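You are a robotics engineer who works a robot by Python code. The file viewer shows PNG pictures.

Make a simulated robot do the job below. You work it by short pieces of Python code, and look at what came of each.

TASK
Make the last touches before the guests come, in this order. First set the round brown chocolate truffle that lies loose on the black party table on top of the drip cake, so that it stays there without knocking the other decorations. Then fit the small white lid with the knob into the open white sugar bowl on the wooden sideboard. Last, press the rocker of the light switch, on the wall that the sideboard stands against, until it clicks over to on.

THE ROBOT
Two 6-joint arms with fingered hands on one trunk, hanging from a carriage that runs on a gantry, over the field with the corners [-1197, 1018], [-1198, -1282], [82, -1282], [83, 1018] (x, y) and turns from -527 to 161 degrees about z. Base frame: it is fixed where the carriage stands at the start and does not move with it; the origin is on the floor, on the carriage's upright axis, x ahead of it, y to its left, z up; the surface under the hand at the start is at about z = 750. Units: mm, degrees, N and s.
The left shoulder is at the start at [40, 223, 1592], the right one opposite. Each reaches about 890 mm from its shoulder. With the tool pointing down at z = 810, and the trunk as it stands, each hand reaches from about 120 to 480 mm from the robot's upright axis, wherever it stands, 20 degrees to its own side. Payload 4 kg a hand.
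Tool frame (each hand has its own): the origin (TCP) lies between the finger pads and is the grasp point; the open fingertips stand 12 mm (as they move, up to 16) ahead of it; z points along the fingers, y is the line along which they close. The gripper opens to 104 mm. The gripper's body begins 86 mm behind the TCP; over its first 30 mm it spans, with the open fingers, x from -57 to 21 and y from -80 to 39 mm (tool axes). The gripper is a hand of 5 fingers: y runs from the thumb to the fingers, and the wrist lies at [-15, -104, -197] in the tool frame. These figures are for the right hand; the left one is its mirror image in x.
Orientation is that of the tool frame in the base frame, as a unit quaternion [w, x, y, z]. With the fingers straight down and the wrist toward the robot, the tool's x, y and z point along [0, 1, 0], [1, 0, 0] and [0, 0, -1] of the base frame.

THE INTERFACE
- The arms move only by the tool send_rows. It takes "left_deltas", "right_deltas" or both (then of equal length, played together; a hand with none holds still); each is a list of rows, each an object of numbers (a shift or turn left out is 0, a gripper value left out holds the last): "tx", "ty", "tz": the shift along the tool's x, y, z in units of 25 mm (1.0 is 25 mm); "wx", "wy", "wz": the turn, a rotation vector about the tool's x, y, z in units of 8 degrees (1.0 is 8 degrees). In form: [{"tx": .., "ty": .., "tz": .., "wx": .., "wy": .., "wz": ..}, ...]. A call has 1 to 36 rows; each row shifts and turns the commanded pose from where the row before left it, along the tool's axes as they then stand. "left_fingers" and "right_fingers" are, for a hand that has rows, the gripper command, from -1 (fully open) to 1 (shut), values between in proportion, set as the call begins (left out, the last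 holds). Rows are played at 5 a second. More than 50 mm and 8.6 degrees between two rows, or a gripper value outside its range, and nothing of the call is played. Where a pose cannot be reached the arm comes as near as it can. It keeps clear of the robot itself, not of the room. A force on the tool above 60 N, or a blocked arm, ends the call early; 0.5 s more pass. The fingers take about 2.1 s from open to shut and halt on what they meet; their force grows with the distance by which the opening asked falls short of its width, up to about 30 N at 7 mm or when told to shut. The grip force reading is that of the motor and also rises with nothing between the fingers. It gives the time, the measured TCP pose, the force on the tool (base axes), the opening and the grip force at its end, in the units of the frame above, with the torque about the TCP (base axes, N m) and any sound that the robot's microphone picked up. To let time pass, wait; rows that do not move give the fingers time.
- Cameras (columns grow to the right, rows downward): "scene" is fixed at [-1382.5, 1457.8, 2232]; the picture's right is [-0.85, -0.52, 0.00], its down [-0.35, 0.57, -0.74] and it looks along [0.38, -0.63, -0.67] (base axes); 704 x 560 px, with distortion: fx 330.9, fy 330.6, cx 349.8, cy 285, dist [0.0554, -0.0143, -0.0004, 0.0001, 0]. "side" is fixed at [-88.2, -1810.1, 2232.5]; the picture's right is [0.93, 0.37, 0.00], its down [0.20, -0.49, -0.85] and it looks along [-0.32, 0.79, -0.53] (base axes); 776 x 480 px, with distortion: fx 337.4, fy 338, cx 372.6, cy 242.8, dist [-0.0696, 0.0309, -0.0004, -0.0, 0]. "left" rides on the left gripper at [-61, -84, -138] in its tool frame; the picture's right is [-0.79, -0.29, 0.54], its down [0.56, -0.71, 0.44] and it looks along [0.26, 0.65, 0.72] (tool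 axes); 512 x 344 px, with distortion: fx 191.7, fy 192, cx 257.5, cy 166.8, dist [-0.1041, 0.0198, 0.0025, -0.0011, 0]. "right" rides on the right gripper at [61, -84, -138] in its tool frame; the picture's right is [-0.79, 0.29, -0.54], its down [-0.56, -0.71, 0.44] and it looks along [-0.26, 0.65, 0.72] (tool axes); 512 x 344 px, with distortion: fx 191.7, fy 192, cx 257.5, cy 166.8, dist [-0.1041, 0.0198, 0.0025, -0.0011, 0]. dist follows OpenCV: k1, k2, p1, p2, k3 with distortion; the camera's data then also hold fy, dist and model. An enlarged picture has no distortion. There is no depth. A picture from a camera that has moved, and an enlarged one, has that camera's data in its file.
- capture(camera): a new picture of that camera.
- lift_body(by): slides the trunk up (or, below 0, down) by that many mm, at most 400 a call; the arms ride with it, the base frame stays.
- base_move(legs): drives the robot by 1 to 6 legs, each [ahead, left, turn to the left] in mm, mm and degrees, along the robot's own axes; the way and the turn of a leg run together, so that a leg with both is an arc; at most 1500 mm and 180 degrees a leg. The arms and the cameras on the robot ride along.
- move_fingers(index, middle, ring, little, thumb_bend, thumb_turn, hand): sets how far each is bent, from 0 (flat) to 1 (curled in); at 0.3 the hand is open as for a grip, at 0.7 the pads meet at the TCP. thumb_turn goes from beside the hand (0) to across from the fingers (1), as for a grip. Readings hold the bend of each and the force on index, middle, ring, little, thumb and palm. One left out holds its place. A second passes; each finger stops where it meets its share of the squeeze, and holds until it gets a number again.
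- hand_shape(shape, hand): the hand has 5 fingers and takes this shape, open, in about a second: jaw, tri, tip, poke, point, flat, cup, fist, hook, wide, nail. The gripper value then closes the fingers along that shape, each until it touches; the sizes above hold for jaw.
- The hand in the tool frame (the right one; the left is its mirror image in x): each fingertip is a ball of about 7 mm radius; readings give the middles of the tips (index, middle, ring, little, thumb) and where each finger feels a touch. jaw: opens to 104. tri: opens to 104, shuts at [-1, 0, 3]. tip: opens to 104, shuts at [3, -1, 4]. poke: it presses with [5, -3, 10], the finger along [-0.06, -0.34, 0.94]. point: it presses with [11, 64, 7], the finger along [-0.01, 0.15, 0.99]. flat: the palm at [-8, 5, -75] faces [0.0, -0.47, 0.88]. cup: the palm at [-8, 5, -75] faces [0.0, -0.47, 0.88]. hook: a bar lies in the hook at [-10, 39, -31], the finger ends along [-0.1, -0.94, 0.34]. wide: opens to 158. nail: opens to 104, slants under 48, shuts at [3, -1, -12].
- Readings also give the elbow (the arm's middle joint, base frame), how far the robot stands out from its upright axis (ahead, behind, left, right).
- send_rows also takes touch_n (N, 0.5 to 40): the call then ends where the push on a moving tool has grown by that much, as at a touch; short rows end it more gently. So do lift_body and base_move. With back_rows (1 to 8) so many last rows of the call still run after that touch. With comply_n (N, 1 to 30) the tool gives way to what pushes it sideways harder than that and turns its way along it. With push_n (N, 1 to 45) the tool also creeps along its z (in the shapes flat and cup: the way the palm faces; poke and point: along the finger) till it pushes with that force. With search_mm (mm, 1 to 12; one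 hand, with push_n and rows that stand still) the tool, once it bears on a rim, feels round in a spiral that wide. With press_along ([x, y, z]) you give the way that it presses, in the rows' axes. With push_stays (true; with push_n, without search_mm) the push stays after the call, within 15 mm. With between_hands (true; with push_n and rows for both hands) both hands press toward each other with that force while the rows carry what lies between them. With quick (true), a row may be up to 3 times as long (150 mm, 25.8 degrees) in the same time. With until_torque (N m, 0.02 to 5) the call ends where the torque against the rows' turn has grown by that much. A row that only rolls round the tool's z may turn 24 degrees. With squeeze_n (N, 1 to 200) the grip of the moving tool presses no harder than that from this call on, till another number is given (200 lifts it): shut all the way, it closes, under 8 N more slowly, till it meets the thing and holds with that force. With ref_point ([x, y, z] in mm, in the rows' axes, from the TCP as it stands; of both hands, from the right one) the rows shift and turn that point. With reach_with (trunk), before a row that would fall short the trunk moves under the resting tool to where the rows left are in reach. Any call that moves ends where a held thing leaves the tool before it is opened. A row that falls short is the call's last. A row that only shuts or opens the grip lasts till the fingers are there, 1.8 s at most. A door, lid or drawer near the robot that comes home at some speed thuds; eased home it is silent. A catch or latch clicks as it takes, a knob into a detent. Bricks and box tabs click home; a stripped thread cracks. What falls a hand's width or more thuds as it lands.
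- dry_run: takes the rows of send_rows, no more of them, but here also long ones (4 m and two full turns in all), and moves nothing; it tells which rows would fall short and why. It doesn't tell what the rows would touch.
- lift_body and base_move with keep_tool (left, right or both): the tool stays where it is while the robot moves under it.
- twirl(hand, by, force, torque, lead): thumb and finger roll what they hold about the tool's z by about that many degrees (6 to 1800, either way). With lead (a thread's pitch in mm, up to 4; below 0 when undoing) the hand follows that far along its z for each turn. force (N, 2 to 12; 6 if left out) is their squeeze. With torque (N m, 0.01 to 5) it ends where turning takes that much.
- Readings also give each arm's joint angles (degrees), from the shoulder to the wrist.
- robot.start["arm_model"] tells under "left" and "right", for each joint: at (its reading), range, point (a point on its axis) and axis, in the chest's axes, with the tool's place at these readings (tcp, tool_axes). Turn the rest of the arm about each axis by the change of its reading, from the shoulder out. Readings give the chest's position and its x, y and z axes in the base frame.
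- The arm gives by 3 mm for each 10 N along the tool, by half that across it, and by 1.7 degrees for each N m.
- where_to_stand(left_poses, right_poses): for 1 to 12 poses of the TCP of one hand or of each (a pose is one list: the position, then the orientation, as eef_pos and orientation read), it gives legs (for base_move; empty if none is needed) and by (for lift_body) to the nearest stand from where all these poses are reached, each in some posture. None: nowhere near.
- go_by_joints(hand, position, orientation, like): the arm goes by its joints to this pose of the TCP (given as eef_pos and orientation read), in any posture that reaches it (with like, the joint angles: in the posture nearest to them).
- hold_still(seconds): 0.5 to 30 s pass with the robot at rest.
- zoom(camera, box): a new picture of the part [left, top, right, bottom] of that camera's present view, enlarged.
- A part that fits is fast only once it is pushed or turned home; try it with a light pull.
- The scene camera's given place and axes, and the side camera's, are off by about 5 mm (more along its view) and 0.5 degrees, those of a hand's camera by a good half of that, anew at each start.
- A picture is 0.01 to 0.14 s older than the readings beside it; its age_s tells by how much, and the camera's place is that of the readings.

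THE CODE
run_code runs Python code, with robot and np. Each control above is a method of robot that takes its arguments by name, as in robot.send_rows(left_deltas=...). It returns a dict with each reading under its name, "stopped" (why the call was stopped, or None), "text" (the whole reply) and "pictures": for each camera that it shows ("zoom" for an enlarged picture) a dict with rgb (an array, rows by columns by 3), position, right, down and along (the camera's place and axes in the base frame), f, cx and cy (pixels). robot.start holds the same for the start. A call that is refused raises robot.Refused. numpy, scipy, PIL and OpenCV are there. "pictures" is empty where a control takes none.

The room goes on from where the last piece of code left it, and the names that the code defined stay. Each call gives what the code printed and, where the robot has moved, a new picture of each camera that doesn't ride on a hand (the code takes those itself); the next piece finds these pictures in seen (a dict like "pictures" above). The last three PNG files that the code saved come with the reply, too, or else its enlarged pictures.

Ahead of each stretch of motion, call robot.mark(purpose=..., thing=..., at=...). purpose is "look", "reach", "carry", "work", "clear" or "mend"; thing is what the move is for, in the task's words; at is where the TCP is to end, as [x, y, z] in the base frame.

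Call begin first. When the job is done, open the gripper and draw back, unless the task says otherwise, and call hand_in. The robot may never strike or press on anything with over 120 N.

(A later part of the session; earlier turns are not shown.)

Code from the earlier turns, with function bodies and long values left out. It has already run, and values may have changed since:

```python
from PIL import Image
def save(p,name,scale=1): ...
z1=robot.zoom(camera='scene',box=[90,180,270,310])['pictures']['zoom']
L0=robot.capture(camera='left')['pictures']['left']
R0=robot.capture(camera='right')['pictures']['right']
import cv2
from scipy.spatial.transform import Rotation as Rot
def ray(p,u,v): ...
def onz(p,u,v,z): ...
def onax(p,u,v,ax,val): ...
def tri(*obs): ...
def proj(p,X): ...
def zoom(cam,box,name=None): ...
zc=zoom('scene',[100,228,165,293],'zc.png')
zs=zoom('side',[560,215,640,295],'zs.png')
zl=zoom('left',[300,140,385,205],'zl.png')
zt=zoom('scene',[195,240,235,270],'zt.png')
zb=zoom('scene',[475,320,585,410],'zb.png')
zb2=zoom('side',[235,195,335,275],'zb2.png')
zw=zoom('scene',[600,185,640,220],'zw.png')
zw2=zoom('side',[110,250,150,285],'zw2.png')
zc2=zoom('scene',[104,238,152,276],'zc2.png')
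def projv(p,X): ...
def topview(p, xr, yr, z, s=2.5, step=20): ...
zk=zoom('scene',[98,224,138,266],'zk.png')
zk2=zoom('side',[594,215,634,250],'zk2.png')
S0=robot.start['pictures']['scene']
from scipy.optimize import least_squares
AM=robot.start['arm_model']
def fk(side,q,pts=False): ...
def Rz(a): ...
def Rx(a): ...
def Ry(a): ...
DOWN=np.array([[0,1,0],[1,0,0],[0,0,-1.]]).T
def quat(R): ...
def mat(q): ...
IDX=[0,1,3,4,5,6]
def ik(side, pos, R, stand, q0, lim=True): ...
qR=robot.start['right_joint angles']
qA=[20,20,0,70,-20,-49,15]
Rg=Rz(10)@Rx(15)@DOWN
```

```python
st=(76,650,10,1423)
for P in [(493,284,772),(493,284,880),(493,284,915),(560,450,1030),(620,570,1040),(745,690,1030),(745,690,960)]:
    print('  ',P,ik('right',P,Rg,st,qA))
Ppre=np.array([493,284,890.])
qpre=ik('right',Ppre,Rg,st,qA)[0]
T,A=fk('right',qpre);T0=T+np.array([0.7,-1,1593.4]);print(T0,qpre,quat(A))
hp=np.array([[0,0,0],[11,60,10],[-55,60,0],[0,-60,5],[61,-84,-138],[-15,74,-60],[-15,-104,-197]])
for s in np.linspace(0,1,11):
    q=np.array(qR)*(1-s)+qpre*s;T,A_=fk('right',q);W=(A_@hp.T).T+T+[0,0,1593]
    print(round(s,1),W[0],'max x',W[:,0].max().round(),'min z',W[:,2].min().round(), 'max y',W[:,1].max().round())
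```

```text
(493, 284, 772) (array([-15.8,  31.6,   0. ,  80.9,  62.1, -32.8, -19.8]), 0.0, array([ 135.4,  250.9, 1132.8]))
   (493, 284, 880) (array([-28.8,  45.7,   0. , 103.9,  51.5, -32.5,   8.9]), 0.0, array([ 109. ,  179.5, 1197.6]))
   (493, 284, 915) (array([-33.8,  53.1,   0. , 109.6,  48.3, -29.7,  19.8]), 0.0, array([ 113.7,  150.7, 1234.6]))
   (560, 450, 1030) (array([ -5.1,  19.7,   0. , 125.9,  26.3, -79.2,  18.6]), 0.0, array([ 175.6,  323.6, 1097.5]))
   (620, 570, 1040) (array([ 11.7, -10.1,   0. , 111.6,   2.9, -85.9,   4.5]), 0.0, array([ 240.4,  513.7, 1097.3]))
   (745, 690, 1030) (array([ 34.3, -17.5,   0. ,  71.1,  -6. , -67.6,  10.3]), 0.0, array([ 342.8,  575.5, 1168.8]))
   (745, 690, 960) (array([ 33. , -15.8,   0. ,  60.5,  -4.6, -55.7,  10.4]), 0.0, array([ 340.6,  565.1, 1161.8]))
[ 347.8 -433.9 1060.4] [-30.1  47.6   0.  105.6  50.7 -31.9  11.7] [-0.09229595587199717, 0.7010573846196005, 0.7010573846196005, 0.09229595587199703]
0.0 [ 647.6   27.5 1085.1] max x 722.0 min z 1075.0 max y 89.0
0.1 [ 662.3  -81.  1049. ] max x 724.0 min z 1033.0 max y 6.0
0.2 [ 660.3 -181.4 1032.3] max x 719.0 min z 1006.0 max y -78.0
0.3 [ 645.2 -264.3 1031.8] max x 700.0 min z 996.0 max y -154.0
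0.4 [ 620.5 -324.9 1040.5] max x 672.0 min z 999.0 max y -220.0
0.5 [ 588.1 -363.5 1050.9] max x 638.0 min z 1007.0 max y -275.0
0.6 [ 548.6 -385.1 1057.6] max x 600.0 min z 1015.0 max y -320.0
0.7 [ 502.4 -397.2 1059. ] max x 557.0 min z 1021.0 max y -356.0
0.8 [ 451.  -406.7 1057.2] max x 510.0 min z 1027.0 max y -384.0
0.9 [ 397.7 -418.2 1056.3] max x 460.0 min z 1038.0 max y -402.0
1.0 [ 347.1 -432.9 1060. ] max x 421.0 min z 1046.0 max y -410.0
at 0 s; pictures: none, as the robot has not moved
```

```python
def show(r,side='right',extra=()):
    print('stopped:',r['stopped'],'clock',r.get('clock'))
    for k in ['eef_pos','orientation','ft_force','ft_torque','width','gripper_force','finger forces','joint angles']+list(extra):
        print(' ',k,r.get(side+'_'+k))
    print('  base',r.get('robot x, y, heading'),'chest',r.get('chest position'),r.get('chest axes')[0] if r.get('chest axes') else None)
    for k in r:
        if 'sound' in k or 'heard' in k: print(k,r[k])
robot.mark(purpose='reach',thing='chocolate truffle',at=[493,284,890])
r=robot.go_by_joints(hand='right',position=[float(x) for x in T0],orientation=quat(A),like=[float(x) for x in qpre])
show(r);print(r['text'])
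if r['stopped'] is None and np.linalg.norm(np.array(r['right_eef_pos'])-T0)<15:
    r=robot.base_move(legs=[[74,650,0],[0,0,10]] if False else [[131,637,10]]) if False else r
```

```text
stopped: None clock 3.8
  eef_pos [348.4, -434.0, 1059.5]
  orientation [-0.093, 0.701, 0.701, 0.092]
  ft_force [0.7, 0.3, 0.3]
  ft_torque [0.01, -0.02, -0.01]
  width 103.6
  gripper_force 0.2
  finger forces [0.0, 0.1, 0.0, 0.0, 0.0, 0.0]
  joint angles [-30.1, 47.9, 0.0, 105.6, 51.1, -32.0, 11.7]
  base [1.6, 3.1, 0.5] chest [0.8, -1.0, 1593.5] [1.0, 0.0, 0.0001]
clock: 3.8
left_eef_pos: [316.6, 390.3, 1130.3]
left_orientation: [0.0, 0.707, 0.707, 0.001]
left_ft_force: [0.2, 0.6, 0.4]
left_ft_torque: [0.02, 0.0, -0.04]
left_width: 103.8
left_gripper_force: 0.0
left_shape: jaw
left_bend: [0.3, 0.3, 0.3, 0.3, 0.3, 0.98]
left_finger forces: [0.0, 0.0, 0.0, 0.1, 0.0, 0.1]
left_fingertips: [[-10.7, 57.8, 3.1], [9.4, 58.9, 4.1], [31.2, 59.1, -0.2], [55.0, 54.4, -17.6], [-0.3, -59.0, 2.7]]
left_joint angles: [-41.3, 47.1, 0.0, 127.1, 12.0, -45.7, 38.0]
left_elbow: [-92.2, 473.5, 1398.1]
right_eef_pos: [348.4, -434.0, 1059.5]
right_orientation: [-0.093, 0.701, 0.701, 0.092]
right_ft_force: [0.7, 0.3, 0.3]
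right_ft_torque: [0.01, -0.02, -0.01]
right_width: 103.6
right_gripper_force: 0.2
right_shape: jaw
right_bend: [0.3, 0.3, 0.3, 0.3, 0.3, 0.98]
right_finger forces: [0.0, 0.1, 0.0, 0.0, 0.0, 0.0]
right_fingertips: [[11.2, 57.5, 3.6], [-10.5, 59.4, 4.1], [-30.3, 58.6, -0.4], [-55.2, 55.2, -18.0], [-0.3, -58.3, 1.7]]
right_joint angles: [-30.1, 47.9, 0.0, 105.6, 51.1, -32.0, 11.7]
right_elbow: [-50.4, -479.7, 1376.0]
trunk travel left (down, up): [-765.0, 35.0]
robot x, y, heading: [1.6, 3.1, 0.5]
stands out: [424.0, 166.0, 556.0, 553.0]
chest position: [0.8, -1.0, 1593.5]
chest axes: [[1.0, 0.0, 0.0001], [0.0, 1.0, 0.0], [-0.0001, 0.0, 1.0]]
at 4 s; pictures: scene, side
```

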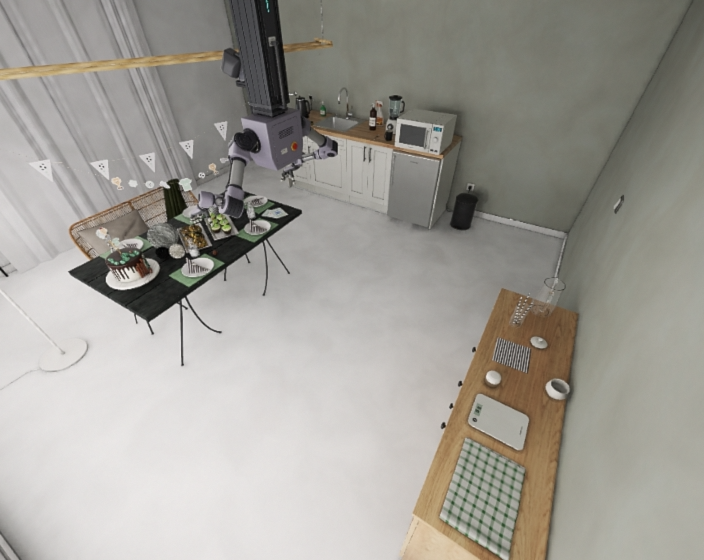

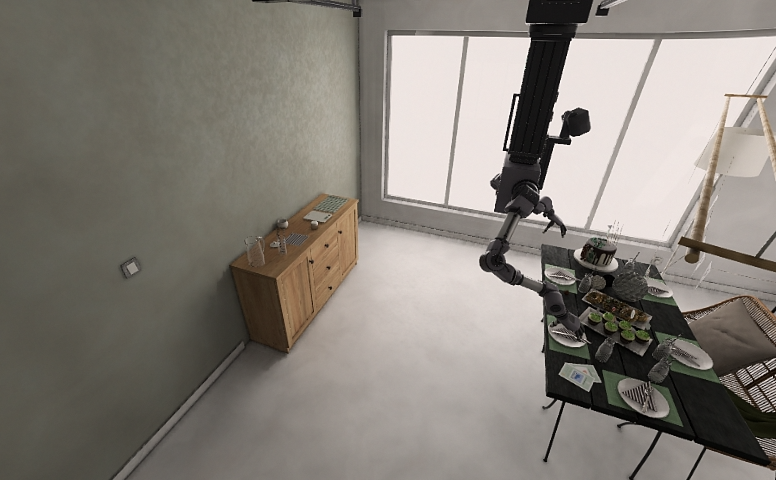

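```python
zs3=zoom('side',[576,228,624,268],'zs3.png')
zs4=zoom('side',[545,268,605,308],'zs4.png')
r=robot.base_move(legs=[[128,642,10]])
show(r)
R1=robot.capture(camera='right')['pictures']['right']; save(R1,'R1.png',2)
```

```text
stopped: None clock 7.5
  eef_pos [490.6, 271.7, 1060.5]
  orientation [-0.101, 0.635, 0.761, 0.083]
  ft_force [-0.4, -0.8, -0.2]
  ft_torque [-0.01, -0.03, 0.0]
  width 103.6
  gripper_force 0.0
  finger forces [0.0, 0.0, 0.0, 0.0, 0.1, 0.0]
  joint angles [-30.0, 47.9, 0.0, 105.6, 51.1, -32.0, 11.7]
  base [69.2, 634.5, 10.5] chest [70.2, 635.1, 1592.4] [0.9837, 0.1797, 0.0]
at 8 s; pictures: scene, side, zs3.png, zs4.png, R1.png
```

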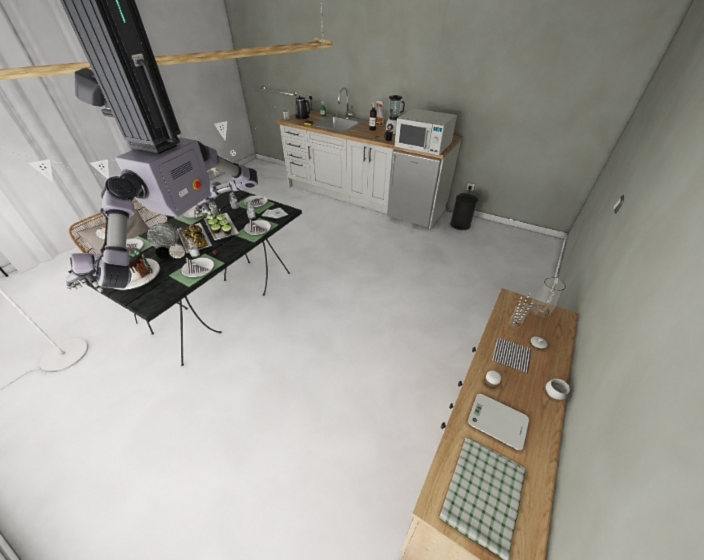

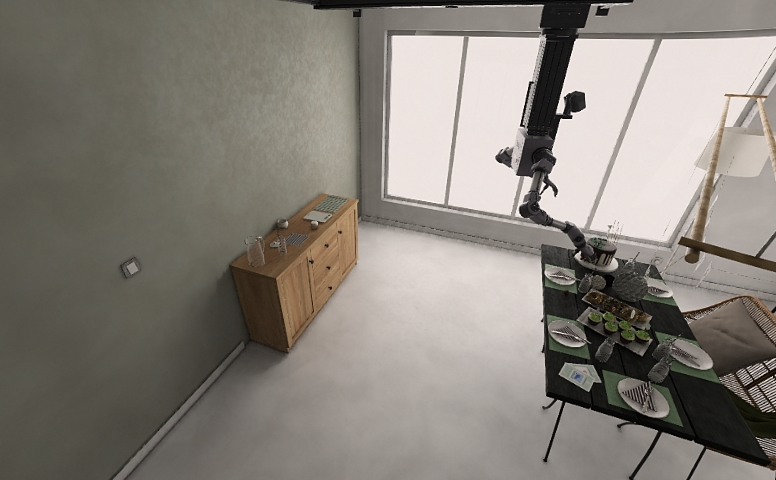

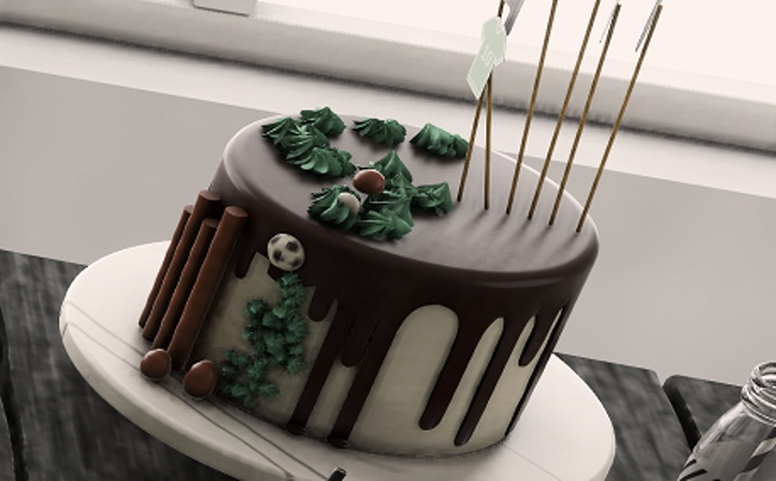

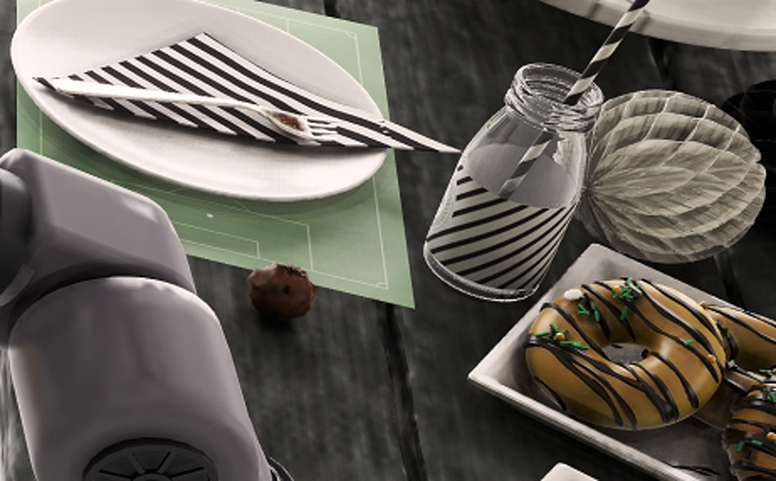

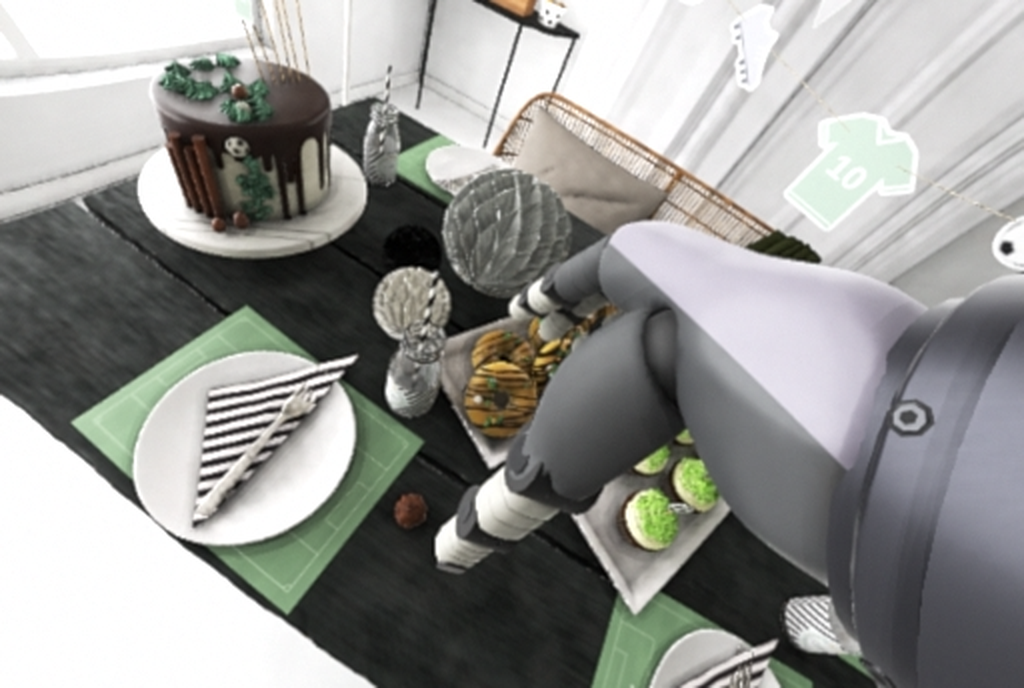

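```python
R1t=zoom('right',[165,205,255,275],'R1t.png')
R1c=zoom('right',[65,10,185,100],'R1c.png')
r=robot.lift_body(by=-170)
r=robot.hand_shape(shape='tri',hand='right')
show(r,extra=['fingertips','bend'])
R2=robot.capture(camera='right')['pictures']['right']; save(R2,'R2.png',2)
print(proj(R2,[493,284,765]))
```

```text
stopped: None clock 11.1
  eef_pos [490.8, 272.6, 890.4]
  orientation [-0.101, 0.635, 0.761, 0.083]
  ft_force [-0.3, 1.5, 1.2]
  ft_torque [0.0, 0.0, -0.02]
  width 103.9
  gripper_force 0.2
  finger forces [0.0, 0.0, 0.0, 0.1, 0.0, 0.0]
  joint angles [-30.0, 47.8, 0.0, 105.5, 51.0, -32.0, 11.6]
  fingertips [[11.2, 57.5, 3.6], [-10.5, 59.4, 4.1], [-26.5, -6.2, -51.1], [-42.0, -9.3, -54.9], [-0.3, -58.3, 1.7]]
  bend [0.3, 0.3, 0.93, 0.92, 0.3, 0.98]
  base [69.2, 634.9, 10.5] chest [69.8, 635.7, 1423.7] [0.9837, 0.1797, 0.0]
[221.8 235.1]
at 11 s; pictures: scene, side, R1t.png, R1c.png, R2.png
```

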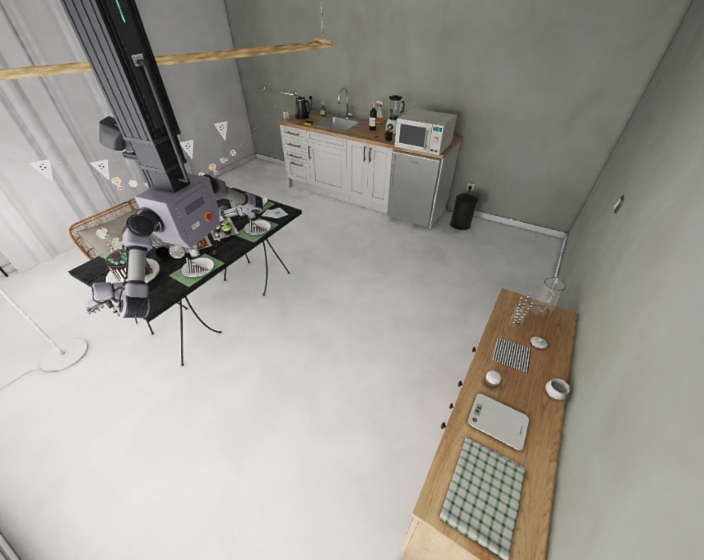

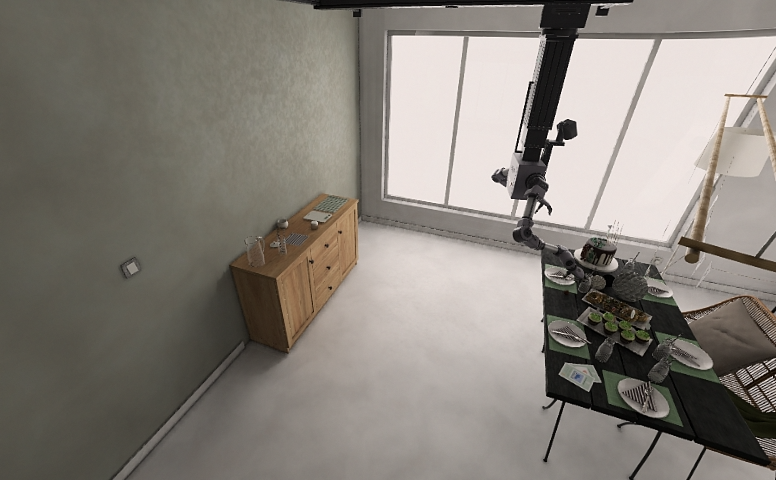

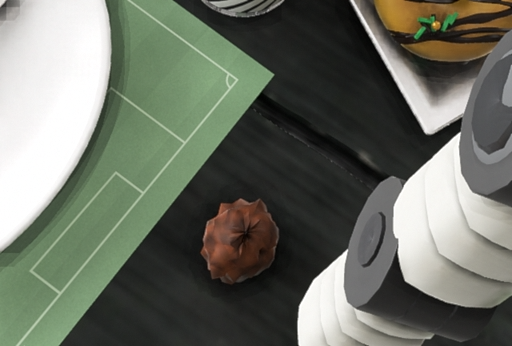

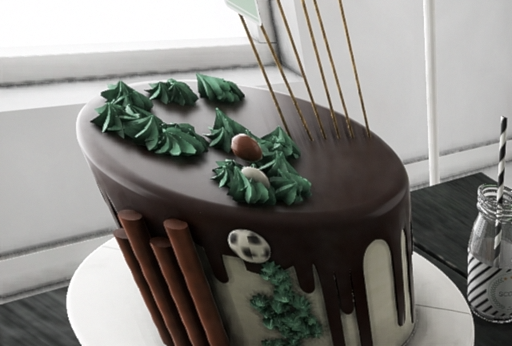

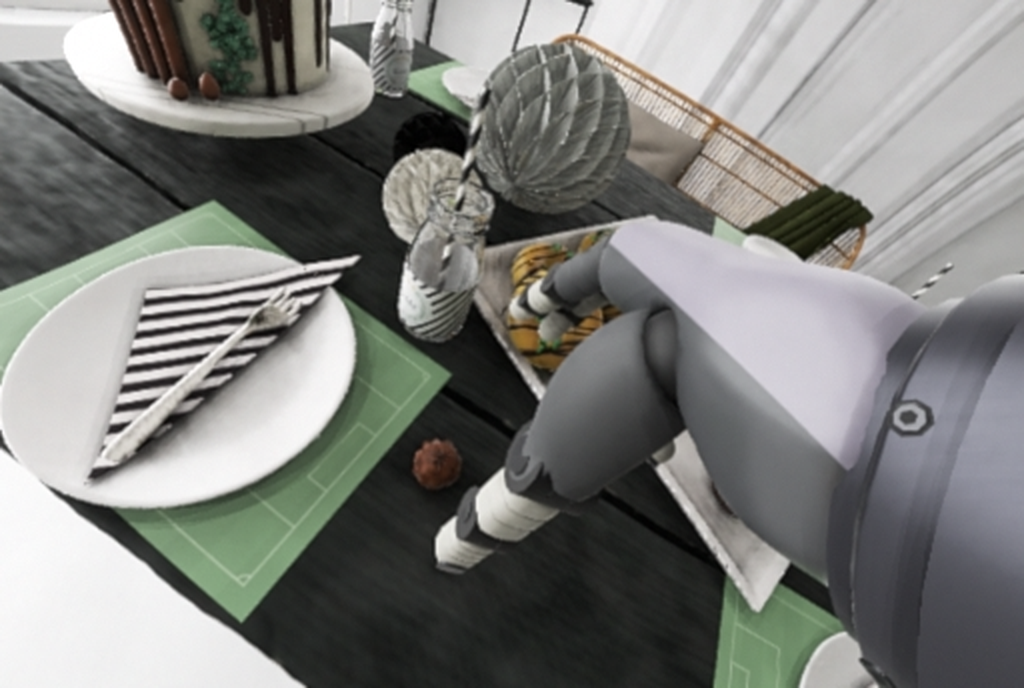

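```python
R2t=zoom('right',[175,175,265,255],'R2t.png')
def blob(p,seed,rad=60):
    im=p['rgb'].astype(int)
    m=((im[...,0]-im[...,1]>10)&(im[...,0]-im[...,2]>12)).astype(np.uint8)
    yy,xx=np.mgrid[:m.shape[0],:m.shape[1]];m[(xx-seed[0])**2+(yy-seed[1])**2>rad**2]=0
    cs,_=cv2.findContours(cv2.morphologyEx(m,cv2.MORPH_CLOSE,np.ones((5,5),np.uint8)),cv2.RETR_EXTERNAL,cv2.CHAIN_APPROX_NONE)
    c=max(cs,key=cv2.contourArea);M=cv2.moments(c)
    return M['m10']/M['m00'],M['m01']/M['m00'],2*np.sqrt(M['m00']/np.pi)
obs=[]
for n,p,s in [('zl',zl,(240,161)),('zt',zt,(352,245)),('zs4',zs4,(282,292)),('R1t',R1t,(240,240)),('R2t',R2t,proj(R2t,[491,288,765]))]:
    b=blob(p,s);obs.append((p,b[0],b[1]));print(n,np.array(b),b[2]/p['f']*np.dot(np.array([492,286,763])-p['position'],p['along']))
print(tri(*obs));print(tri(obs[0],obs[3],obs[4]));print(tri(obs[3],obs[4]))
print('mat corner',tri((zl,122,114),(R1t,274,74),(R2,449/2,373/2)),tri((zl,122,114),(R1t,274,74),(R2,449/2,373/2),(zt,189,260),(zs4,414,308)))
for o in obs: print(onz(*o,764),onz(*o,760))
```

```text
zl [238.6 161.   64.2] 34.39695680319915
zt [350.2 244.1  73. ] 33.1627829054544
zs4 [283.1 288.   57.1] 32.73446052173839
R1t [238.7 239.6  78.2] 35.27123852727156
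R2t [252.6 241.9 100.8] 33.83484157943882
(array([493.9, 288.1, 759.7]), [4.4, 4.8, 1.9, 3.7, 2.6])
(array([492. , 288.7, 771. ]), [3.6, 2.7, 1.4])
(array([497.8, 291. , 751.4]), [0.3, 0.3])
mat corner (array([565.1, 322.8, 758.7]), [4.1, 2.8, 2.8]) (array([570. , 322.7, 743.6]), [4.6, 4.2, 5.6, 6.4, 2.8])
[494.5 284.7 764. ] [496.6 284.3 760. ]
[482.1 291.  764. ] [487.1 287.8 760. ]
[490.5 282.6 764. ] [492.1 288.3 760. ]
[495.2 291.1 764. ] [496.  291.2 760. ]
[493.6 290.3 764. ] [495.  290.4 760. ]
at 11 s; pictures: R2t.png
```

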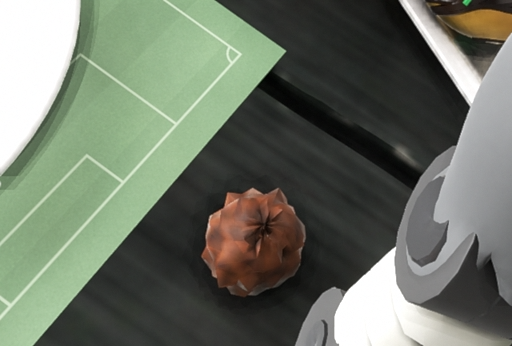

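```python
from scipy.spatial.transform import Slerp
from scipy.interpolate import PchipInterpolator
def pose(r,side='right'): return np.array(r[side+'_eef_pos'],float),mat(r[side+'_orientation'])
def path_rows(p0,R0_,wps,vmax=30,wmax=6,n=None,ease=True):
    P=[np.array(p0,float)]+[np.array(w[0],float) for w in wps]
    Rs=[R0_]
    for w in wps: Rs.append(w[1] if len(w)>1 and w[1] is not None else Rs[-1])
    c=[0]
    for i in range(1,len(P)):
        c.append(c[-1]+max(np.linalg.norm(P[i]-P[i-1])/vmax,np.degrees(Rot.from_matrix(Rs[i-1].T@Rs[i]).magnitude())/wmax,1e-3))
    c=np.array(c);tot=c[-1]
    fP=PchipInterpolator(c,np.array(P)) if len(P)>2 else (lambda s:P[0]+(P[1]-P[0])*s/tot)
    fR=Slerp(c,Rot.from_matrix(Rs))
    if n is None: n=int(np.ceil(tot))+(2 if ease else 0)
    w=np.ones(n)
    if ease and n>=4:
        w[0]=.4;w[-1]=.3;w[1]=.8;w[-2]=.7
    S=np.minimum(np.cumsum(w)/w.sum()*tot,tot)
    rows=[];p=P[0];R=R0_;poses=[]
    for s in S:
        pn=fP(s);Rn=fR(s).as_matrix()
        t=R.T@(pn-p)/25;v=np.degrees(Rot.from_matrix(R.T@Rn).as_rotvec())/8
        rows.append(dict(zip(['tx','ty','tz','wx','wy','wz'],[float(x) for x in np.r_[t,v]])))
        p,R=pn,Rn;poses.append((pn,Rn))
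    return rows,poses
def gval(w): return float(np.clip(1-w/52,-1,1))
def move(side,wps,width=None,vmax=30,wmax=6,n=None,ease=True,tail=0,dry=False,**kw):
    global r
    p,R=pose(r,side)
    rows,poses=path_rows(p,R,wps,vmax,wmax,n,ease)
    rows+= [{'tx':0.0}]*tail
    a={side+'_deltas':rows}
    if dry: 
        d=robot.dry_run(**a);print(len(rows),'rows',d['text']);return poses
    if width is not None: a[side+'_fingers']=gval(width)
    r=robot.send_rows(**a,**kw);return r
robot.mark(purpose='reach',thing='chocolate truffle',at=[494,289,768])
move('right',[((494,289,815),Rg)],width=58,vmax=20)
show(r,extra=['fingertips'])
R3=robot.capture(camera='right')['pictures']['right']; save(R3,'R3.png',2)
uv=proj(R3,[494,289.5,762]);print(uv)
R3t=zoom('right',[uv[0]-60,uv[1]-60,uv[0]+60,uv[1]+50],'R3t.png')
S3=zoom('scene',[190,222,240,268],'S3.png')
```

```text
stopped: None clock 12.9
  eef_pos [492.8, 287.7, 814.8]
  orientation [-0.101, 0.637, 0.759, 0.084]
  ft_force [0.7, -0.2, -0.6]
  ft_torque [-0.02, 0.0, 0.03]
  width 57.9
  gripper_force 0.2
  finger forces [0.0, 0.0, 0.0, 0.1, 0.1, 0.0]
  joint angles [-20.2, 33.7, 0.0, 91.8, 53.1, -34.8, -6.0]
  fingertips [[8.2, 36.2, 4.3], [-10.7, 36.1, 4.0], [-25.9, -7.2, -54.8], [-42.2, -9.0, -61.7], [0.0, -37.2, 3.0]]
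  base [69.2, 634.9, 10.5] chest [69.8, 635.7, 1423.7] [0.9837, 0.1797, 0.0]
[237.8 224. ]
at 13 s; pictures: scene, side, R3.png, R3t.png, S3.png
```

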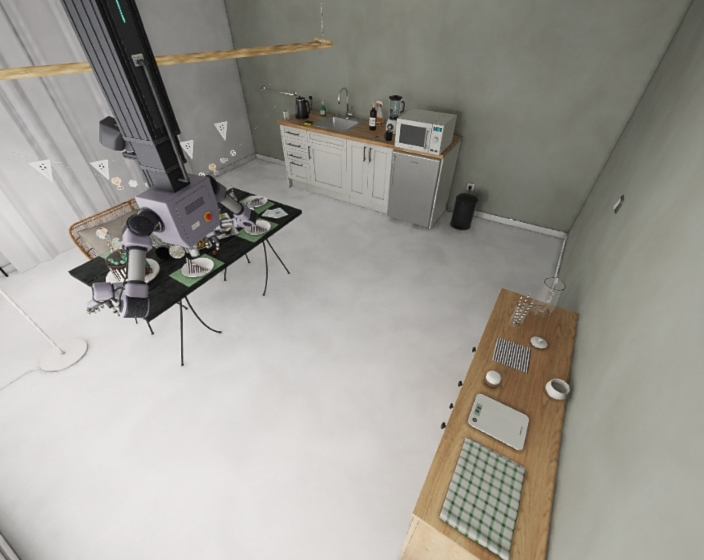

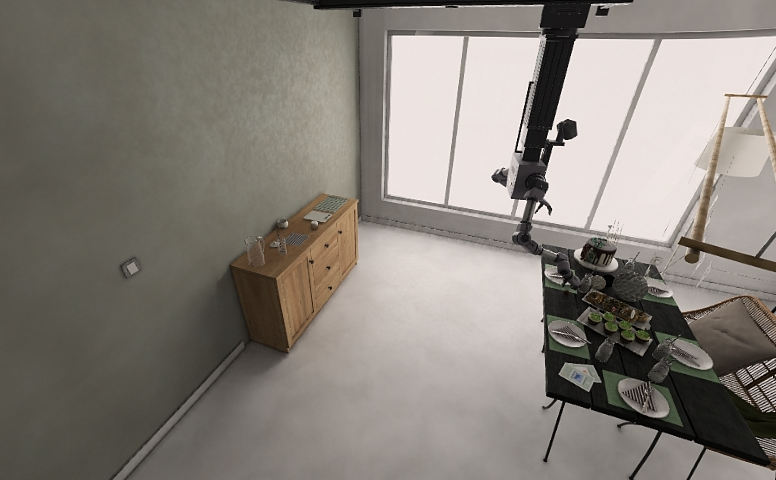

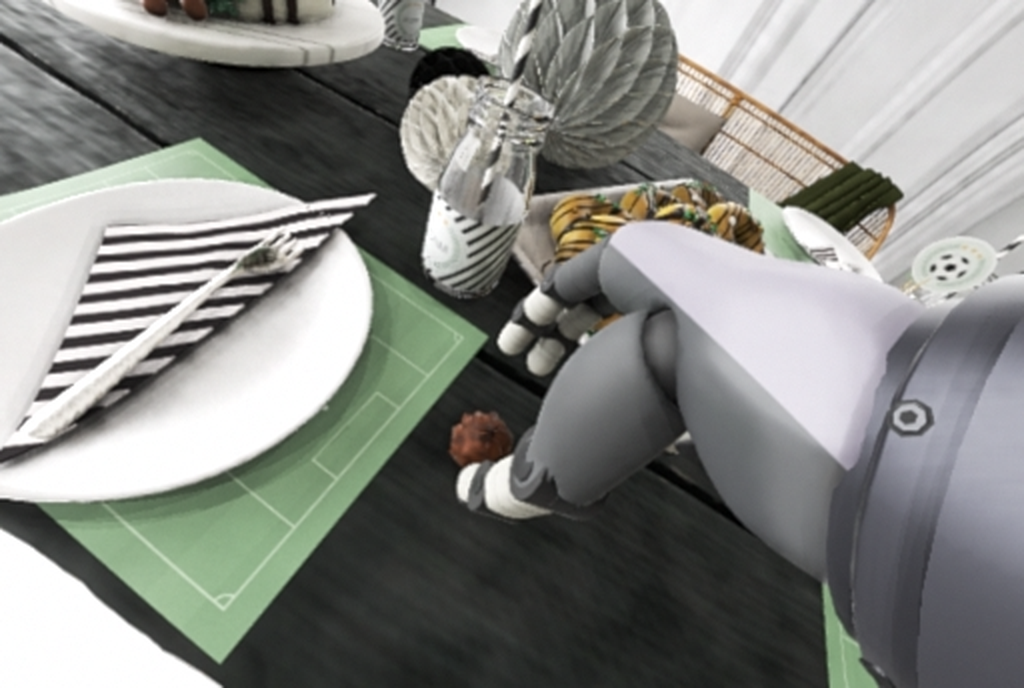

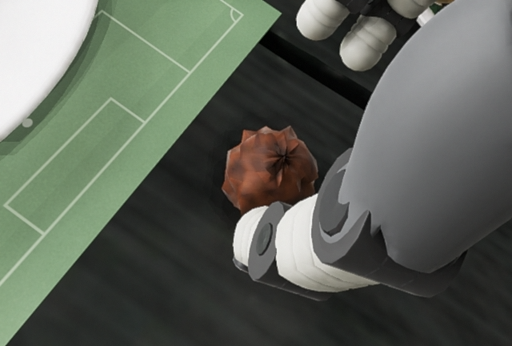

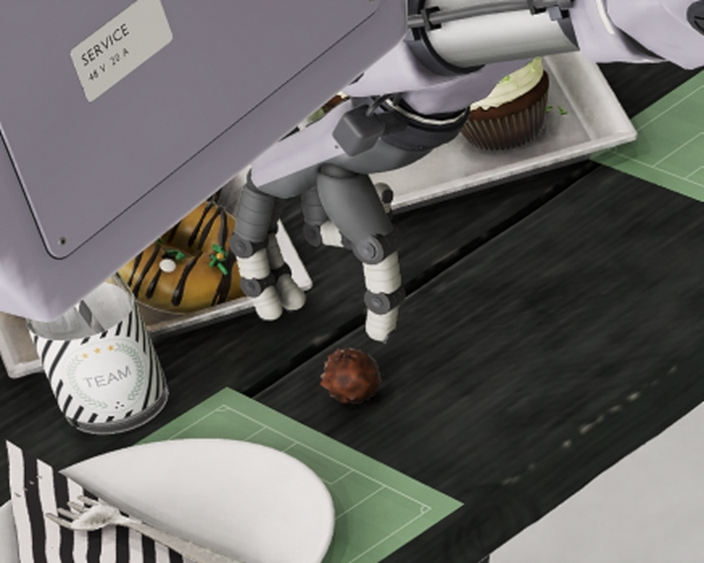

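```python
def tips(r,side='right'):
    p,R=pose(r,side);return p+np.array(r[side+'_fingertips'])@R.T
def overlay(p,pts,name,rad=7,sc=1.5):
    im=cv2.resize(p['rgb'],None,fx=sc,fy=sc,interpolation=cv2.INTER_CUBIC).copy()
    for i,X in enumerate(pts):
        rr=rad[i] if hasattr(rad,'__len__') else rad
        uv=(proj(p,X)+.5)*sc-.5;d=np.dot(np.array(X)-p['position'],p['along'])
        cv2.circle(im,(int(round(uv[0])),int(round(uv[1]))),max(1,int(rr*p['f']/d*sc)),(0,255,255),1);cv2.circle(im,(int(round(uv[0])),int(round(uv[1]))),1,(255,0,0),-1)
    Image.fromarray(im).save(name)
D3=zoom('side',[552,275,592,305])
tp=tips(r);print(tp)
pts=[tp[0],tp[1],tp[4],[494,289.5,762]]
for p,n in [(R3t,'o1.png'),(S3,'o2.png'),(D3,'o3.png')]: overlay(p,pts,n,[7,7,7,17])
print(tri((R1t,238.7,239.6),(R2t,252.6,241.9),(R3t,270,174)))
print(tri((R1t,274,74),(R2t,286,50),(R3t,281,12)))
print('pole',tri((R1t,245,233),(R2t,264,224),(R3t,283,156)),tri((R1t,245,233),(R2t,264,224),(R3t,283,156),(zl,235,148)))
```

```text
[[526.9 302.9 812.7]
 [530.  284.8 808.1]
 [492.6 247.8 861. ]
 [493.9 230.2 863.4]
 [456.  282.  811.9]]
(array([491.9, 289.8, 774.8]), [1.4, 1.7, 1.2])
(array([568.1, 323.6, 756.2]), [1.0, 1.5, 1.2])
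pole (array([492.4, 289.3, 790.7]), [0.8, 1.2, 0.8]) (array([492.3, 288. , 788.3]), [2.2, 1.6, 1.8, 4.8])
at 13 s; pictures: o1.png, o2.png, o3.png
```

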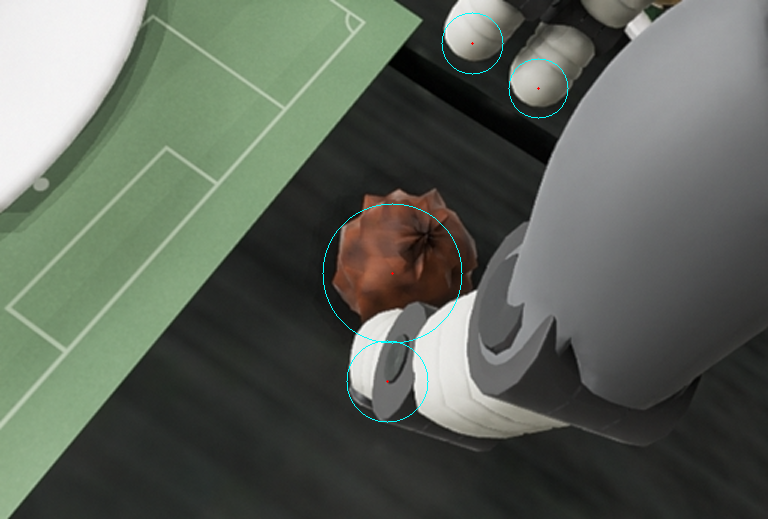

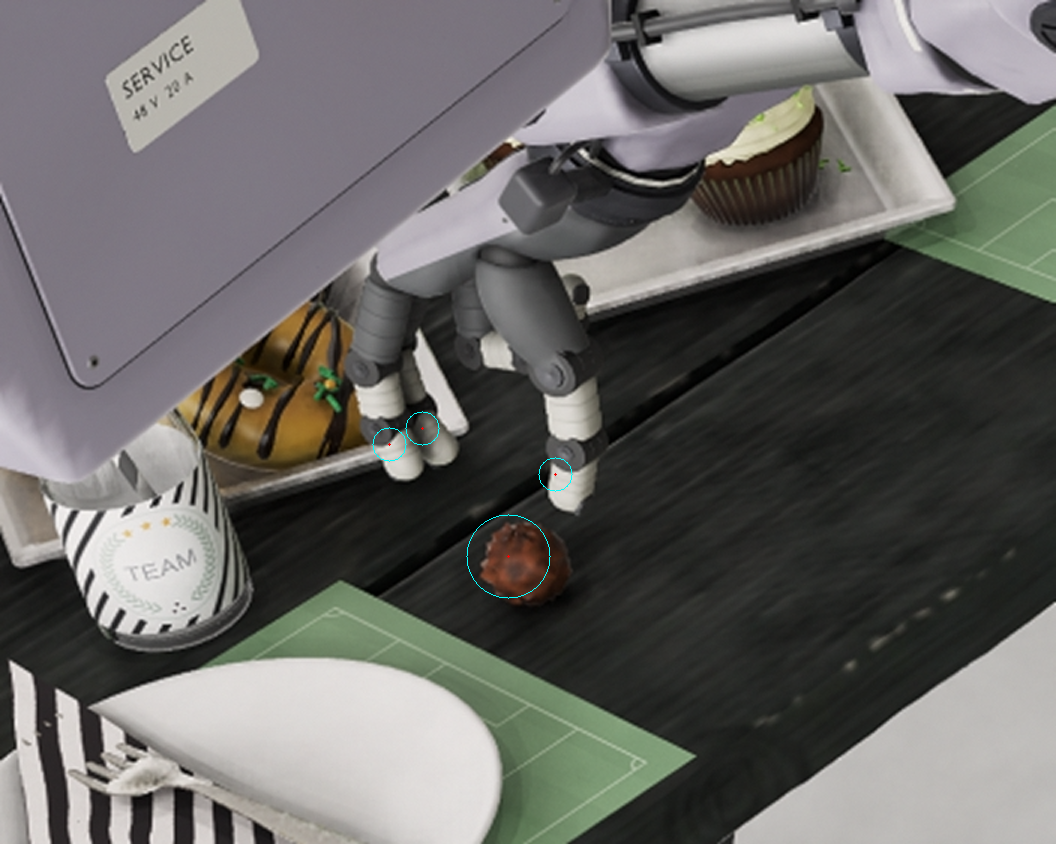

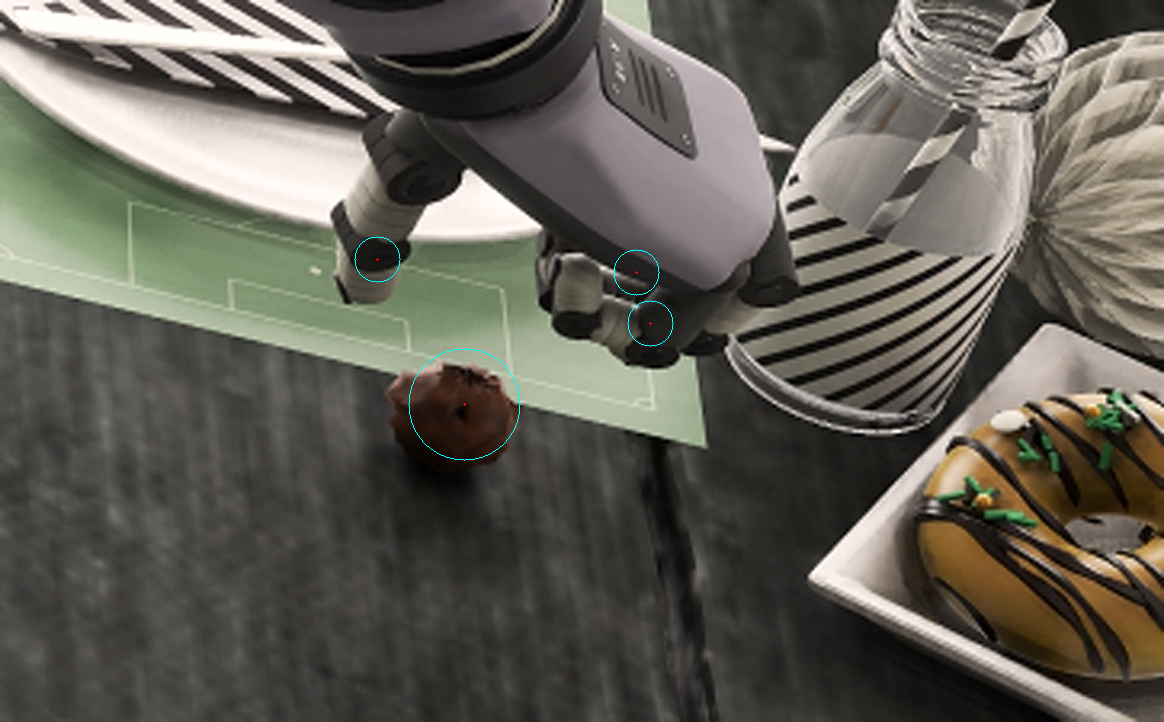

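```python
print(tri((S3,511/1.5,544/1.5),(D3,462/1.5,398/1.5),(R3t,404/1.5,271/1.5)))
print(tri((S3,511/1.5,544/1.5),(D3,462/1.5,398/1.5)))
print('mat',tri((S3,(342-14)/1.5,(581-19)/1.5),(D3,(706+10)/1.5,(448-18)/1.5),(R3t,281,12+7)))
```

```text
(array([493.3, 287.1, 766.1]), [0.3, 1.1, 1.0])
(array([492.7, 286.9, 766.1]), [0.6, 0.6])
mat (array([568.6, 321. , 750.5]), [0.9, 0.5, 1.4])
at 13 s; pictures: none, as the robot has not moved
```

```python
C=np.array([493.3,287.3,766.0])
Pg=C-Rg@np.array([-1.3,-0.3,4.2]);print(Pg)
move('right',[(Pg,Rg)],vmax=16)
show(r)
r=robot.send_rows(right_deltas=[{'tx':0.0}],right_fingers=1,squeeze_n=4)
show(r,extra=['fingertips']);print([ (k,r[k]) for k in r if 'touch' in k])
R4=robot.capture(camera='right')['pictures']['right']
uv=proj(R4,C);R4t=zoom('right',[uv[0]-60,uv[1]-50,uv[0]+60,uv[1]+50],'R4t.png')
S4=zoom('scene',[195,232,235,268],'S4.png')
D4=zoom('side',[552,275,592,305],'D4.png')
```

```text
[493.6 287.5 770.4]
stopped: None clock 14.4
  eef_pos [495.1, 286.5, 771.5]
  orientation [-0.101, 0.637, 0.759, 0.084]
  ft_force [0.2, 0.5, 0.1]
  ft_torque [0.01, 0.05, -0.01]
  width 57.8
  gripper_force 0.0
  finger forces [0.0, 0.0, 0.0, 0.0, 0.1, 0.1]
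  joint angles [-14.9, 29.5, 0.0, 81.4, 58.1, -33.5, -17.3]
  base [69.2, 634.9, 10.5] chest [69.8, 635.7, 1423.7] [0.9837, 0.1797, 0.0]
stopped: None clock 16.3
  eef_pos [495.3, 286.2, 771.8]
  orientation [-0.101, 0.637, 0.759, 0.084]
  ft_force [-0.5, 0.0, 0.3]
  ft_torque [0.01, 0.0, -0.02]
  width 20.7
  gripper_force 3.6
  finger forces [3.2, 1.2, 0.0, 0.0, 4.6, 0.0]
  joint angles [-14.9, 29.5, 0.0, 81.4, 58.0, -33.5, -17.3]
  fingertips [[6.6, 16.2, 4.2], [-9.7, 16.3, 4.4], [-26.1, -7.8, -57.1], [-41.9, -9.7, -64.0], [-0.2, -23.3, 2.8]]
  base [69.2, 634.9, 10.5] chest [69.8, 635.7, 1423.7] [0.9837, 0.1797, 0.0]
[('right_touch', [[4.4, 12.3, 3.4], [-8.9, 10.5, 4.7], None, None, [-0.3, -17.0, 3.1]])]
at 16 s; pictures: scene, side, R4t.png, S4.png, D4.png
```

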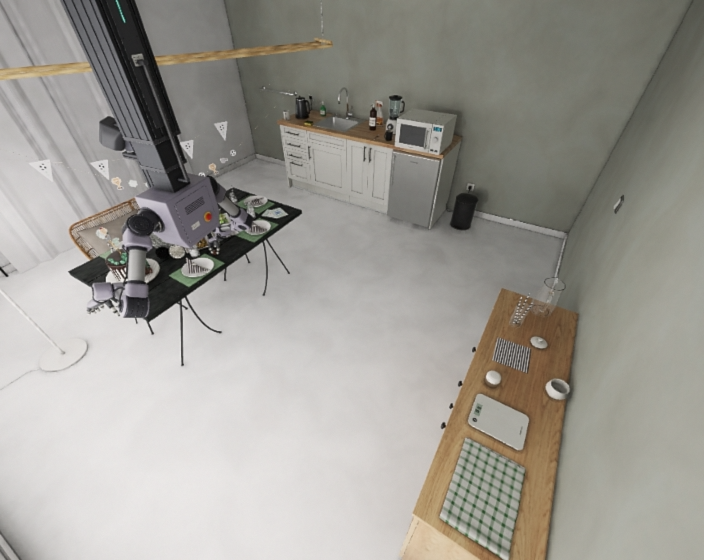

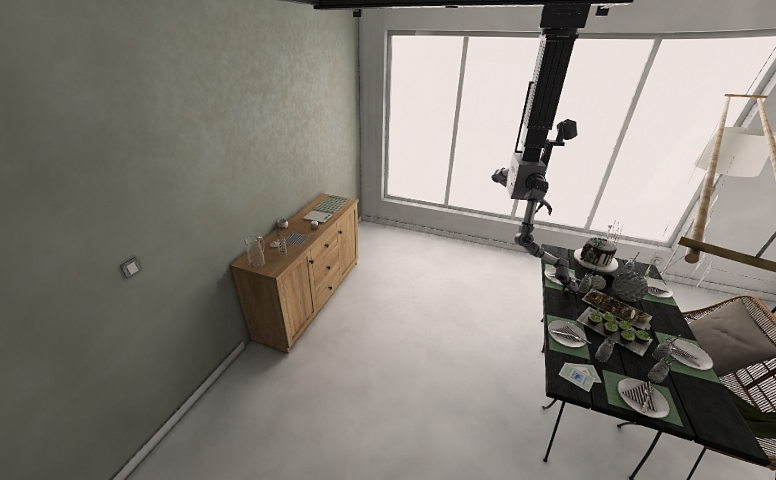

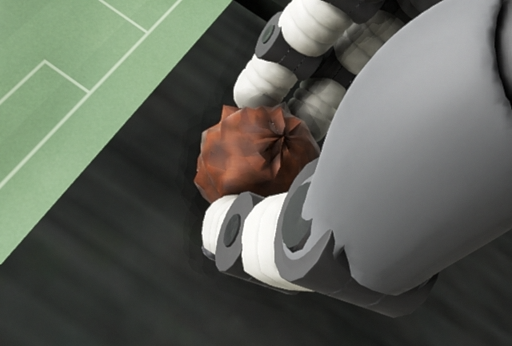

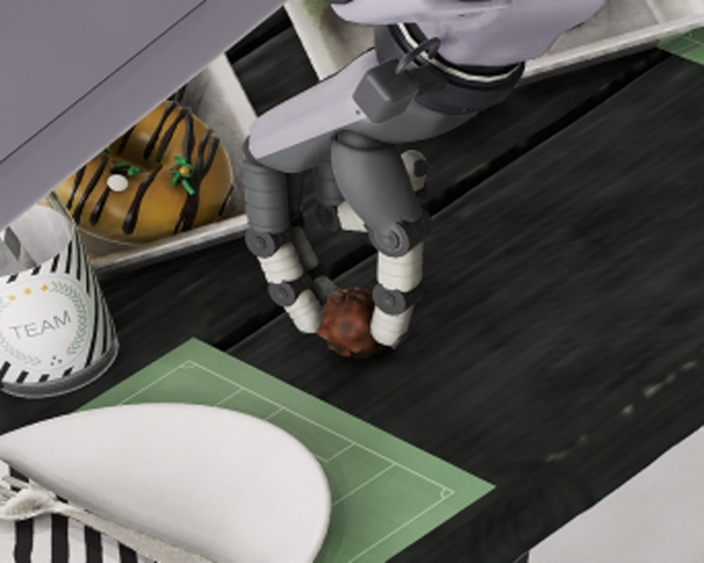

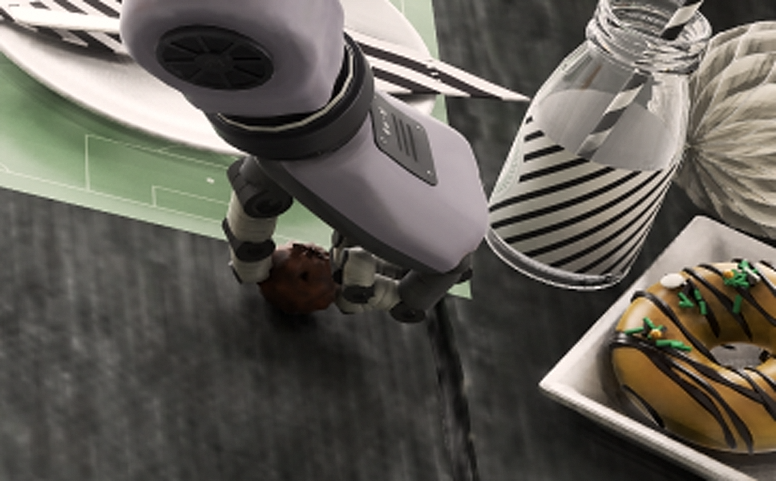

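```python
corr={c:np.zeros(6) for c in ['scene','side','left','right']}
def adj(p,c):
    A=np.array([p['right'],p['down'],p['along']]).T
    q=dict(p);q['position']=np.array(p['position'])+A@c[:3]
    B=A@Rot.from_rotvec(np.radians(c[3:])).as_matrix()
    q['right'],q['down'],q['along']=B.T;return q
def camof(p):
    if np.linalg.norm(p['position']-S0['position'])<5: return 'scene'
    if np.linalg.norm(p['position']-np.array([-88.2,-1810.1,2232.5]))<5: return 'side'
    return p.get('cam','right')
for p in (L0,zl): p['cam']='left'
def cc(p): return adj(p,corr[camof(p)])
PTS={
'truffle':[(zl,238.6,161),(zt,351,245),(D3,452/1.5,416/1.5),(R1t,238.7,239.6),(R2t,252.6,241.9),(R3t,270,174)],
'pole':[(R1t,245,233),(R2t,264,224),(R3t,283,156),(zl,235,148)],
'matc':[(zl,122,114),(R1t,274,74),(R2t,286,50),(R3t,281,12),(zt,189,260),(zs4,414,308)],
'matc2':[(zt,502,414),(L0,715/2,444/2),(R1,287/2,613/2),(R2,243/2,622/2),(R3,220/2,663/2)],
'matc3':[(zs4,377,27),(R1,246/2,305/2),(R2,214/2,200/2),(R3,199/2,138/2)],
'tray':[(zs4,468,376),(zt,300,125),(R1t,427,133),(L0,676/2,277/2),(R0,103/2,447/2)],
'cball':[(zk,519,372),(zs3,369,181),(R1c,246,148)],
'fball':[(zc2,559,272),(zs3,286,251),(R1c,249,246)],
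'pb1':[(zc,503,379),(zs3,155,363),(R2,177/2,89/2)],
'stick1':[(zk,392,409),(zs3,460,201),(R1c,290,136)],
'knob':[(zb,419,123),(zb2,326,284)],
'n1':[(zb,160,110),(zb2,478,307)],'n2':[(zb,126,255),(zb2,535,246)],'n3':[(zb,341,332),(zb2,433,227)],
'screw':[(zw,325,338),(zw2,487,202)],'rbr':[(zw,258,383),(zw2,509,276)],
'shirt':[(zk,322,238),(zk2,302,243)],'triball':[(zk,226,197),(zk2,328,164)],
}
KNOWN=[(tp[0],S3,403/1.5,463/1.5),(tp[1],S3,439/1.5,448/1.5),(tp[4],S3,570/1.5,493/1.5),(tp[4],D3,367/1.5,279/1.5),(tp[0],R3t,473/1.5,33/1.5),(tp[1],R3t,538/1.5,78/1.5)]
def BA():
    names=list(PTS);cams=list(corr)
    X0=np.array([tri(*PTS[n])[0] for n in names])
    def f(v):
        cs={c:v[6*i:6*i+6] for i,c in enumerate(cams)};X=v[24:].reshape(-1,3);res=[]
        for c in cams:
            s=np.array([4,4,7,.4,.4,.4]) if c in('scene','side') else np.array([2,2,3,.25,.25,.25])
            res+=list(cs[c]/s)
        def add(Xp,p,u,w,ex):
            q=adj(p,cs[camof(p)]);d=np.dot(Xp-q['position'],q['along'])
            sg=np.hypot(1.5 if 'dist' not in p else .6,ex*p['f']/d)
            res.extend((projv(q,Xp)-[u,w])/sg)
        for i,n in enumerate(names):
            for o in PTS[n]: add(X[i],*o,0.9 if camof(o[0]) in('left','right') else .3)
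        for k in KNOWN: add(np.array(k[0]),*k[1:],1.0)
        return np.array(res)
    s=least_squares(f,np.r_[np.concatenate([corr[c] for c in cams]),X0.ravel()],loss='soft_l1')
    for i,c in enumerate(cams): corr[c]=s.x[6*i:6*i+6];print(c,np.round(corr[c],2).tolist())
    out={}
    for n,X in zip(names,s.x[24:].reshape(-1,3)):
        out[n]=X;print(n,X,tri(*[(cc(p),u,v) for p,u,v in PTS[n]])[1])
    return out
W=BA()
def ctri(*obs): return tri(*[(cc(p),u,v) for p,u,v in obs])
zc_=W['stick1'][2]
ims=[topview(cc(p),(610,840),(630,860),zc_,s=2.2) for p in (zc2,zs3,R1c)]
Image.fromarray(np.hstack(ims)).save('top.png')
print('straw',ctri((R1,436/2,272/2),(zs,362,314)))
```

```text
scene [1.48, 0.34, 1.62, 0.12, -0.18, 0.15]
side [1.1, -1.23, -1.72, 0.06, 0.01, -0.14]
left [-0.62, 0.58, 1.56, -0.1, -0.11, 0.07]
right [-0.91, 1.61, -3.36, -0.16, 0.34, 0.03]
truffle [492.2 287.9 766.7] [0.7, 0.7, 0.6, 0.6, 2.1, 1.5]
pole [490.6 287.2 787. ] [0.5, 1.0, 1.3, 1.0]
matc [567.8 321.8 751.3] [0.4, 0.1, 1.2, 2.2, 0.4, 0.3]
matc2 [358.4 328.5 751.4] [0.2, 0.4, 0.9, 0.7, 0.6]
matc3 [577.1 616.9 752.1] [0.3, 0.6, 1.1, 1.3]
tray [580.1 238.8 771.5] [0.7, 0.8, 0.9, 1.9, 0.5]
cball [688.  709.7 964. ] [0.7, 0.4, 1.1]
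fball [651.1 677.1 922.6] [0.4, 1.2, 0.7]
pb1 [612.6 692.3 820.9] [0.7, 0.3, 1.0]
stick1 [748.2 746.  943.1] [0.9, 0.6, 1.1]
knob [-1649.4    -6.1   836.6] [0.2, 0.2]
n1 [-1462.2    61.6   805.6] [0.4, 0.4]
n2 [-1474.8   228.2   805.1] [0.9, 0.9]
n3 [-1636.2   216.8   807.3] [0.5, 0.5]
screw [-1800.1  -950.2  1199.4] [0.0, 0.0]
rbr [-1789.7  -959.4  1172.6] [0.0, 0.0]
shirt [ 729.4  741.9 1044.8] [0.2, 0.2]
triball [ 733.7  766.9 1080.6] [0.2, 0.2]
straw (array([633.2, 389.6, 946.1]), [1.3, 1.3])
at 16 s; pictures: top.png
```

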